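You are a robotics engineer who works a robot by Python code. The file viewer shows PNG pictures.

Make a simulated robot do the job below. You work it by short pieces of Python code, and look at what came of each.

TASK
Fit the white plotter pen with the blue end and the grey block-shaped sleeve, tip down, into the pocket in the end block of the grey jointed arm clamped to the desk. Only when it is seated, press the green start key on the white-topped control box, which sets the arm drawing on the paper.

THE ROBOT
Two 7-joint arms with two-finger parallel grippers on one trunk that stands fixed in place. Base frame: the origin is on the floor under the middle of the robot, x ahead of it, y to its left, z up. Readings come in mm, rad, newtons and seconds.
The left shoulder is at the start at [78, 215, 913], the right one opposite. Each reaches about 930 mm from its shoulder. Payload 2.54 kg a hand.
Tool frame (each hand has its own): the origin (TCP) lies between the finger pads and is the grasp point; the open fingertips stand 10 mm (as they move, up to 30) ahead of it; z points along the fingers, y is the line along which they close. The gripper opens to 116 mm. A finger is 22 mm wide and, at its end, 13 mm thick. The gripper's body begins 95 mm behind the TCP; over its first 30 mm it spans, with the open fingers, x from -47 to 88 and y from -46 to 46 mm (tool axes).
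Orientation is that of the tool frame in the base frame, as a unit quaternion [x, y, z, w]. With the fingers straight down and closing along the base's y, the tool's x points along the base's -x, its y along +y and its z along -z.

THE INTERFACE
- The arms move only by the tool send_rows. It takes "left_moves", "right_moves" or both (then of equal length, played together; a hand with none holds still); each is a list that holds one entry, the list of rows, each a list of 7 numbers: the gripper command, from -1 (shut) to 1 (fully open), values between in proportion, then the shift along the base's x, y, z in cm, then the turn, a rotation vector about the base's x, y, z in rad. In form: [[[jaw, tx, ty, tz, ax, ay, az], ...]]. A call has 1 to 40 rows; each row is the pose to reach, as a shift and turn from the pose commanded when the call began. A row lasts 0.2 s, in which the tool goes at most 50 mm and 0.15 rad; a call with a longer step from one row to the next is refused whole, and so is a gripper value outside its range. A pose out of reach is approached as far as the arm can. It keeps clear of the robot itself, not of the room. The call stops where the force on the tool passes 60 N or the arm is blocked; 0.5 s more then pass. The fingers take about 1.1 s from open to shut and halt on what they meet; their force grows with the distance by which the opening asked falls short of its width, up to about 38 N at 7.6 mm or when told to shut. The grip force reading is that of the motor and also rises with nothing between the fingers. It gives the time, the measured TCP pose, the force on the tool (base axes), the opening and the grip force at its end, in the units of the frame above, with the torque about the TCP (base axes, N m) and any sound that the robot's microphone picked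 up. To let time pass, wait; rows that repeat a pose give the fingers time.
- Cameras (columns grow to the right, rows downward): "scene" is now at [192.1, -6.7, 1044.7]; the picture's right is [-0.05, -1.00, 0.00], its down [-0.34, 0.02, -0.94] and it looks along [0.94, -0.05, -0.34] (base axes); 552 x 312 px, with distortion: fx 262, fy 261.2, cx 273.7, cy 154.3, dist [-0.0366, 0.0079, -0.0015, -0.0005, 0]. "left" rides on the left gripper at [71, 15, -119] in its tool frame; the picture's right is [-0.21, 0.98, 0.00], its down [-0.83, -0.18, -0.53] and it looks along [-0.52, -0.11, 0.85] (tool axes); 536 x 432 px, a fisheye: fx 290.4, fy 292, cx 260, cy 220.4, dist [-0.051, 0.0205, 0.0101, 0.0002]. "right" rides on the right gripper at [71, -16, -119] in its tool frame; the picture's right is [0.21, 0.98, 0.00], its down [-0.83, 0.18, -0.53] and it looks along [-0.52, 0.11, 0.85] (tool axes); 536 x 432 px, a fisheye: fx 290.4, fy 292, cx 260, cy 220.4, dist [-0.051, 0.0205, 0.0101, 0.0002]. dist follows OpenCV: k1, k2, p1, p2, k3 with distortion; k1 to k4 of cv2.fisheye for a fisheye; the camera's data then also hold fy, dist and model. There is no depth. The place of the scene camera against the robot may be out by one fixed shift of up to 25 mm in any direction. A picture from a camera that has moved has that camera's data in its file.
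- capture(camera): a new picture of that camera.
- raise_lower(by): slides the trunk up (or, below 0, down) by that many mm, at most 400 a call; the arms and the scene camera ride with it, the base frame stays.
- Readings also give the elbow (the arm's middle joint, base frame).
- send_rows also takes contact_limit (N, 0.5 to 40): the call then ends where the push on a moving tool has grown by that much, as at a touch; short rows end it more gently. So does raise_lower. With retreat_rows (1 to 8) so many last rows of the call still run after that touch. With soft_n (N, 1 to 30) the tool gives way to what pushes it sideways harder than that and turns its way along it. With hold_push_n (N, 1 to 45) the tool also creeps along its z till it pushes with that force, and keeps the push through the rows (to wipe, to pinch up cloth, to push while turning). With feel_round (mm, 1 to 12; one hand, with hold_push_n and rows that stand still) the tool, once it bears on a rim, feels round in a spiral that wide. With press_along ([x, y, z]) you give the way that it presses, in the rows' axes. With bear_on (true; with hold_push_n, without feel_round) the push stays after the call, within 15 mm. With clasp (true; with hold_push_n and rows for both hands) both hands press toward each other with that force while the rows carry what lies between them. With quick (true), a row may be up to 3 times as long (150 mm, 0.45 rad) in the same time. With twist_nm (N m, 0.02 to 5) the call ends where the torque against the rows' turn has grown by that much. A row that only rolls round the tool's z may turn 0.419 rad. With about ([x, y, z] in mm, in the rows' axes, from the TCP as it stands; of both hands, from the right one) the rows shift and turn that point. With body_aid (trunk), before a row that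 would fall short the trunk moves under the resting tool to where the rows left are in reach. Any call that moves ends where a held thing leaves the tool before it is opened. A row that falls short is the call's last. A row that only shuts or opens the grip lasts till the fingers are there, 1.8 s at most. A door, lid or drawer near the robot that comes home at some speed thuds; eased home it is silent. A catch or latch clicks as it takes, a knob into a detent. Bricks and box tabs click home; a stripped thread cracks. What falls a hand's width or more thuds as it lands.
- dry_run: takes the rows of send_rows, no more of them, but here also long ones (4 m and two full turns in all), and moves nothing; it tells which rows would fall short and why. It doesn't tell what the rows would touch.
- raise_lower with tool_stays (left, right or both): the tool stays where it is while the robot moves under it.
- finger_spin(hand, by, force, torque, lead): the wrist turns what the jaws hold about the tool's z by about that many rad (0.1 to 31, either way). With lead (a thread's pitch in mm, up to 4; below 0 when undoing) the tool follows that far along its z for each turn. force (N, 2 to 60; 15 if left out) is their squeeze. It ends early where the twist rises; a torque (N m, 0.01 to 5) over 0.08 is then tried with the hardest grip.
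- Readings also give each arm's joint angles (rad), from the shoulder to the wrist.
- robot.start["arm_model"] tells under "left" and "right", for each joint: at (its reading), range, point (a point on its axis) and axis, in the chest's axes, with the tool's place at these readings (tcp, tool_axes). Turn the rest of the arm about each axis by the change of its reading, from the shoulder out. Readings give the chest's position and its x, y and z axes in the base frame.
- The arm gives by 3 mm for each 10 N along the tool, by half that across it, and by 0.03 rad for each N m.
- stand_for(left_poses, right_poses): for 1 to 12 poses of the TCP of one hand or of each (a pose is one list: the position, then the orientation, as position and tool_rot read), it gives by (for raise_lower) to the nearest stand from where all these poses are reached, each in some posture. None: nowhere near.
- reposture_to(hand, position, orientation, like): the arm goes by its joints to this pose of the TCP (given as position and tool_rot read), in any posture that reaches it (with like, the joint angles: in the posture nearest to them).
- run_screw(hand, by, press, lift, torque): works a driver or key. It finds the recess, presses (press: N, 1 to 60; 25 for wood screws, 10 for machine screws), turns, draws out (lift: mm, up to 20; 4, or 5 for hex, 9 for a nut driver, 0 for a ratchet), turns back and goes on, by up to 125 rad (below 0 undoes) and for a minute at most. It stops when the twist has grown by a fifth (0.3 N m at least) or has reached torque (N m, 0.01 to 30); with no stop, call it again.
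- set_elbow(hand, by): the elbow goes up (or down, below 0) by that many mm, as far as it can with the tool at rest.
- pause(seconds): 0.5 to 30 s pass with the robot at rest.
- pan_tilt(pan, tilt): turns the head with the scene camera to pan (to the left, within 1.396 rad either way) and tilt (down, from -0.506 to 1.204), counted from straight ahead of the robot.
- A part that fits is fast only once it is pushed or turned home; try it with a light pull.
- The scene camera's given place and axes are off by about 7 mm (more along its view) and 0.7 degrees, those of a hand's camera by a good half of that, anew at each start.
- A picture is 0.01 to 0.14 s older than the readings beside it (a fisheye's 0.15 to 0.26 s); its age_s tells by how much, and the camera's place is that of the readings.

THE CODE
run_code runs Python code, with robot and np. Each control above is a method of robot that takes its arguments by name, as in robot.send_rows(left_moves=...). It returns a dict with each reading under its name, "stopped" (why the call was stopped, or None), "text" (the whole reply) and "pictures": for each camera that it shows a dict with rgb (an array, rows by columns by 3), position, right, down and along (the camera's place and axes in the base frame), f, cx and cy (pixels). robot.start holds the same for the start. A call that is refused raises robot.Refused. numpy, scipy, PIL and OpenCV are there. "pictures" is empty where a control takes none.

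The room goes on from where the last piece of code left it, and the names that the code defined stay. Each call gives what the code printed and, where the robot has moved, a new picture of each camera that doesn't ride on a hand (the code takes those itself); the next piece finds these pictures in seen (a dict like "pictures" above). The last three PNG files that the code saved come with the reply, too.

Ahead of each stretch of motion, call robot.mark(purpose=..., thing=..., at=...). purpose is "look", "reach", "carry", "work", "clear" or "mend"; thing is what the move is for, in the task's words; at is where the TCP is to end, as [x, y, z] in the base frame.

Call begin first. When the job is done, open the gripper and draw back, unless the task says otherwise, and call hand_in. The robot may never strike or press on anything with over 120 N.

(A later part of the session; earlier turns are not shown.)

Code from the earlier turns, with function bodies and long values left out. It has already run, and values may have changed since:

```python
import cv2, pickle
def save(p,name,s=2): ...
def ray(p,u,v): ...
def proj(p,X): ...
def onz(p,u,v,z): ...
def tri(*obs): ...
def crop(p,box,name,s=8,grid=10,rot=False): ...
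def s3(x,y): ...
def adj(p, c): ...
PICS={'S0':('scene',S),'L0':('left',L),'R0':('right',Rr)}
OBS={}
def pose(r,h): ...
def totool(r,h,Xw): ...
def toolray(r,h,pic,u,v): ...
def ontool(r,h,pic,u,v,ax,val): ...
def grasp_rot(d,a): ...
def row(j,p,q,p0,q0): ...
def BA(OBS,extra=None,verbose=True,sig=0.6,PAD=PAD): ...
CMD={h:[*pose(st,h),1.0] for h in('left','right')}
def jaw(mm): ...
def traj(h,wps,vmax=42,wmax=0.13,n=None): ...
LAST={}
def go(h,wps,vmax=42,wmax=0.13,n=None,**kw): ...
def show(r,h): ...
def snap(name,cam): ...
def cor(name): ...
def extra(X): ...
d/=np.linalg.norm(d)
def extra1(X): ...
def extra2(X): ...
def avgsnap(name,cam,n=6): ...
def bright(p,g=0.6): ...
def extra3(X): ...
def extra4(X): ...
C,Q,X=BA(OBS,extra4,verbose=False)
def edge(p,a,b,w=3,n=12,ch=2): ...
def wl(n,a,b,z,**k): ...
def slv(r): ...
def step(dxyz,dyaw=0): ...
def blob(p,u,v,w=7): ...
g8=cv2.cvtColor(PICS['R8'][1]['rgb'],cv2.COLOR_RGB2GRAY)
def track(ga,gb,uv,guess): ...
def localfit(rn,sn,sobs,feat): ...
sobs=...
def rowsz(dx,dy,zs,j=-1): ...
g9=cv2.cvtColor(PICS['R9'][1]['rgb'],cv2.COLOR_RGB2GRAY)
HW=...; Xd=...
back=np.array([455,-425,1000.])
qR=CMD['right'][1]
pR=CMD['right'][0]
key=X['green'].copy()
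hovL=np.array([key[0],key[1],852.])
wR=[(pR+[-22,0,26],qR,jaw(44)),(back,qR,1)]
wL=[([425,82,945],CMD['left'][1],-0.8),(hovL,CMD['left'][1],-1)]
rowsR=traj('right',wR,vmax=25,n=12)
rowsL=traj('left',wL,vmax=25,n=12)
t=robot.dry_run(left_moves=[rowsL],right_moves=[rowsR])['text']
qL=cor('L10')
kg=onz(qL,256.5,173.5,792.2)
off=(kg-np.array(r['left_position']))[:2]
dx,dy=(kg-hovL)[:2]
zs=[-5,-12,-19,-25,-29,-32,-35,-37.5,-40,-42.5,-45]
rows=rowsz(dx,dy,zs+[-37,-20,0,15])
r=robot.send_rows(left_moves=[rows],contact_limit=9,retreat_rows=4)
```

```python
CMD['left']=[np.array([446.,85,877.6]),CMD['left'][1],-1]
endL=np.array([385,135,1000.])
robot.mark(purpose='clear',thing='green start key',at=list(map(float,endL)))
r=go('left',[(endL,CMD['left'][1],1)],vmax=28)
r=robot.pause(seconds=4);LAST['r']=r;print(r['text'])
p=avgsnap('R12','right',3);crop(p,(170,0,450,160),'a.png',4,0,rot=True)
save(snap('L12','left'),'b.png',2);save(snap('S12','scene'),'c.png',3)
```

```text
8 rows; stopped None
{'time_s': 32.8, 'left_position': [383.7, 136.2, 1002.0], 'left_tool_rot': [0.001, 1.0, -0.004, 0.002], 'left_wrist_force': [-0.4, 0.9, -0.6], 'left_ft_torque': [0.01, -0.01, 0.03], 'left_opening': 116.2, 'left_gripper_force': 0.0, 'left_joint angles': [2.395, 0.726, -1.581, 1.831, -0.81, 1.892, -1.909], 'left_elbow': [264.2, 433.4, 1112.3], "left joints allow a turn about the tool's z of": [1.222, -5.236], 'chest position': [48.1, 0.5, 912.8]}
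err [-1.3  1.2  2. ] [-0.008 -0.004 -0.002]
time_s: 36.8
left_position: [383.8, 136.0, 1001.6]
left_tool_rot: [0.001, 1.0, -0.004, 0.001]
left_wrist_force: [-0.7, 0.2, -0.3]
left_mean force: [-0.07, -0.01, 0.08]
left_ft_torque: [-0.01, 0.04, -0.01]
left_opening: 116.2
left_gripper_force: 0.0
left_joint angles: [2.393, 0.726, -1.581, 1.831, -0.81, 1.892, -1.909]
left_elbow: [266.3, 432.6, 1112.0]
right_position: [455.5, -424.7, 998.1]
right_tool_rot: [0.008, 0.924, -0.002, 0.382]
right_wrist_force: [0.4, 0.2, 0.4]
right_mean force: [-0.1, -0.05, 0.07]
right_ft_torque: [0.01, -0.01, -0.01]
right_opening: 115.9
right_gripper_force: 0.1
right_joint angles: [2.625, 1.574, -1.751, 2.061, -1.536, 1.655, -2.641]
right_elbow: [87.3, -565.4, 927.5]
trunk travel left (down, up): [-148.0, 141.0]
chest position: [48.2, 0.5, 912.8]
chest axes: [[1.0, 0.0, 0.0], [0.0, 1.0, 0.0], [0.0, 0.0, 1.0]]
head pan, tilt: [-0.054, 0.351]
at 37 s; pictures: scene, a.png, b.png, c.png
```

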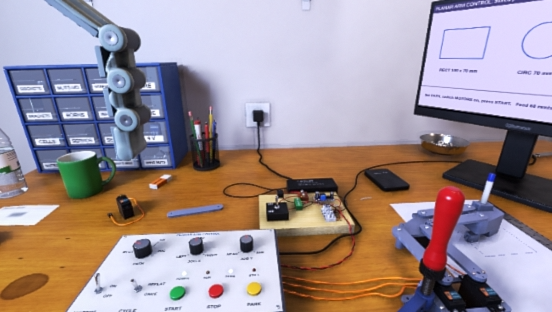

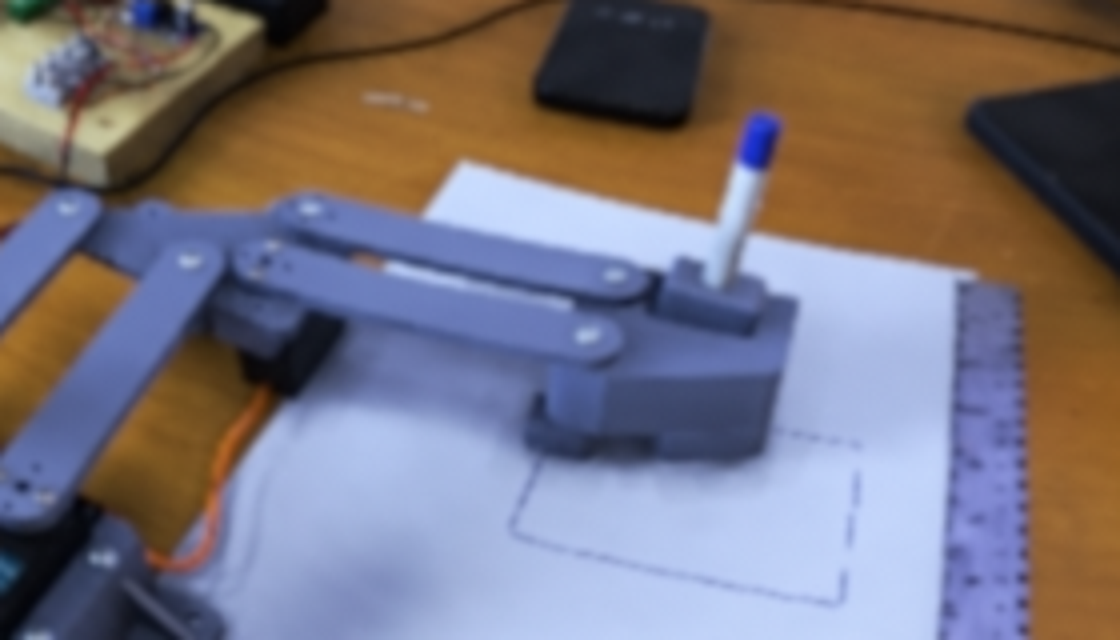

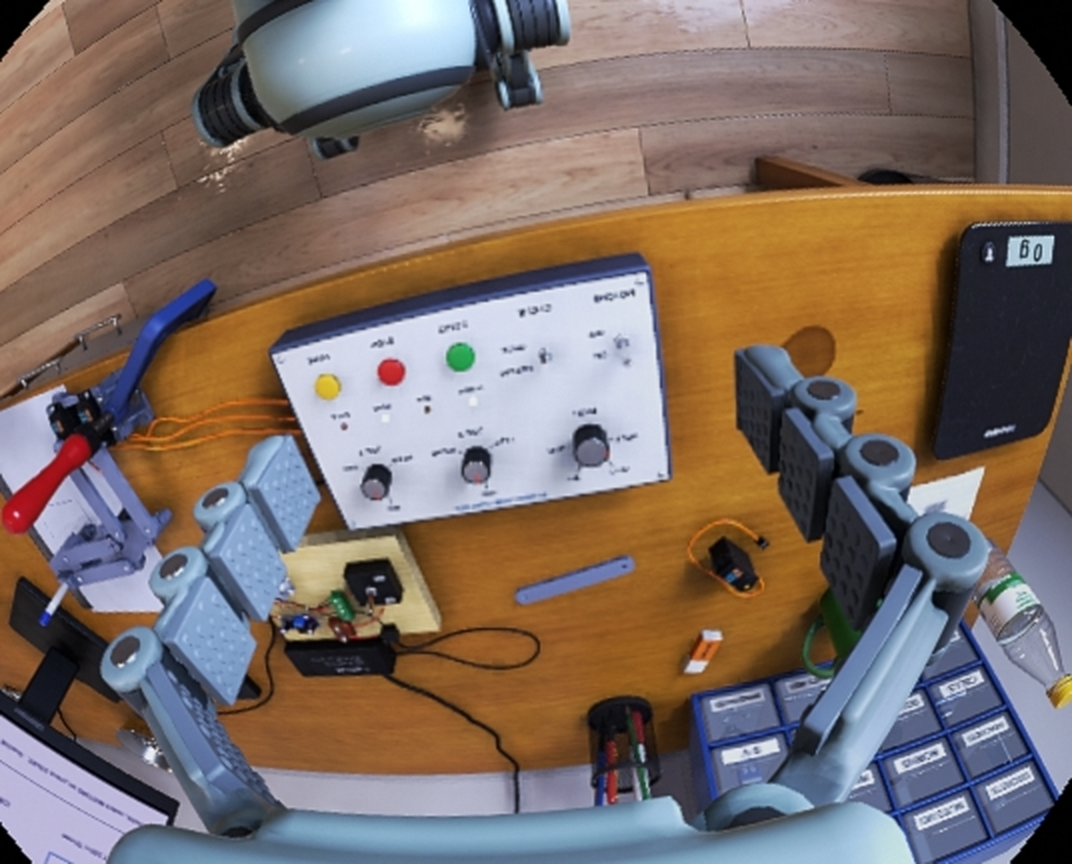

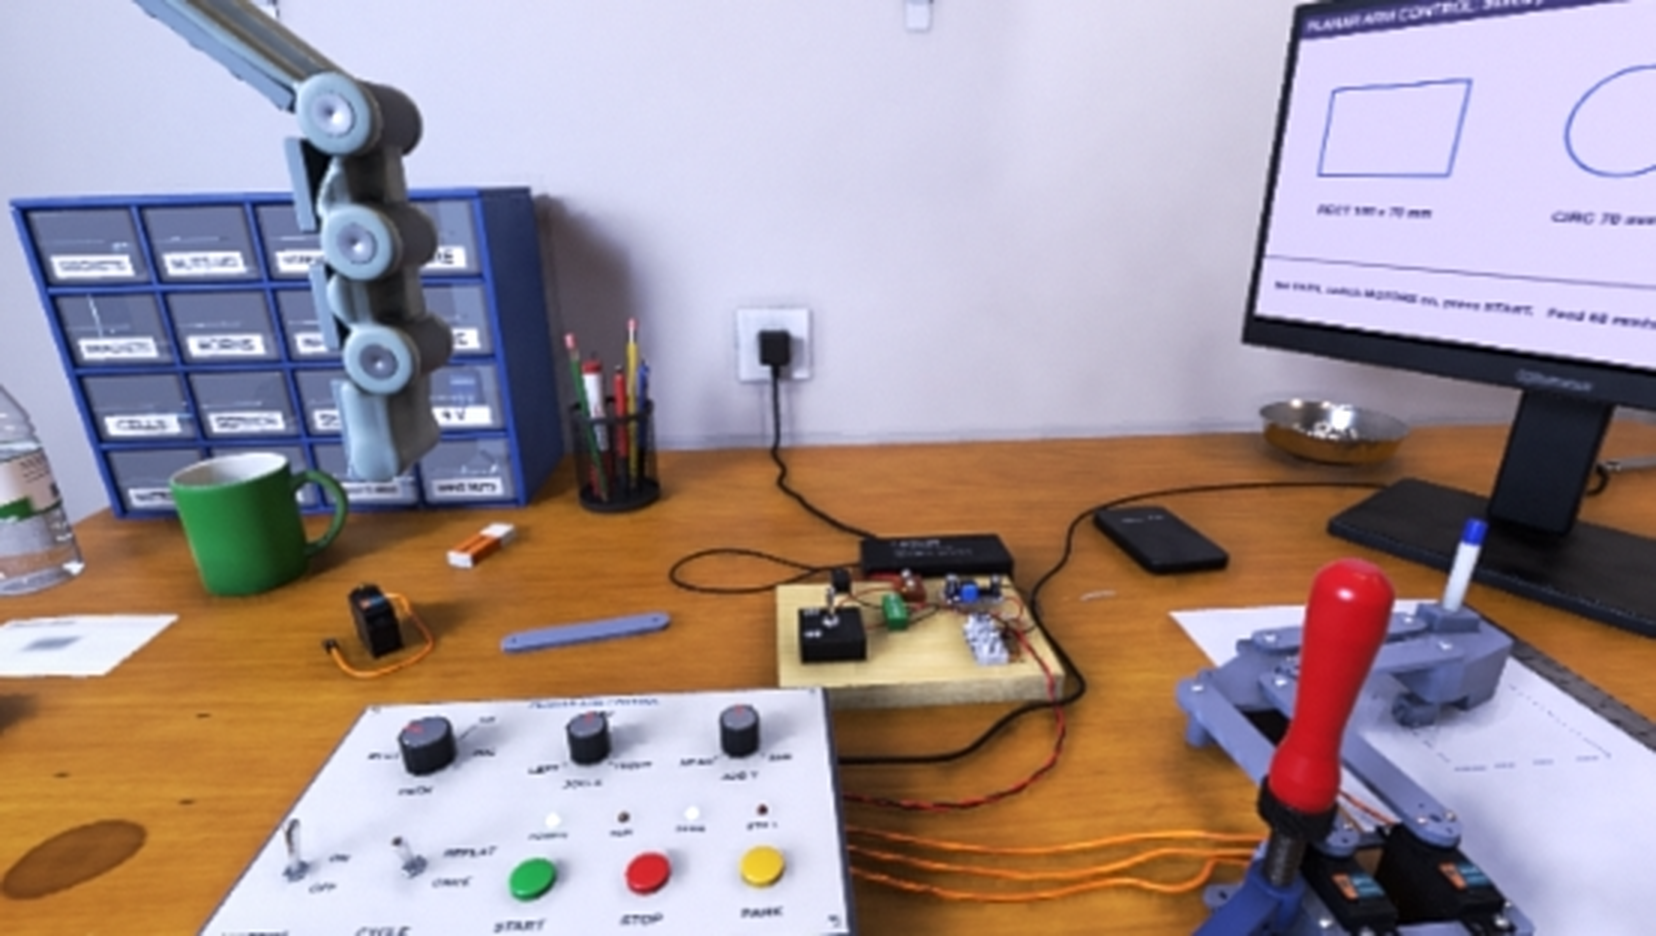

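Request:
hand_in()

```text
Handed in.
```

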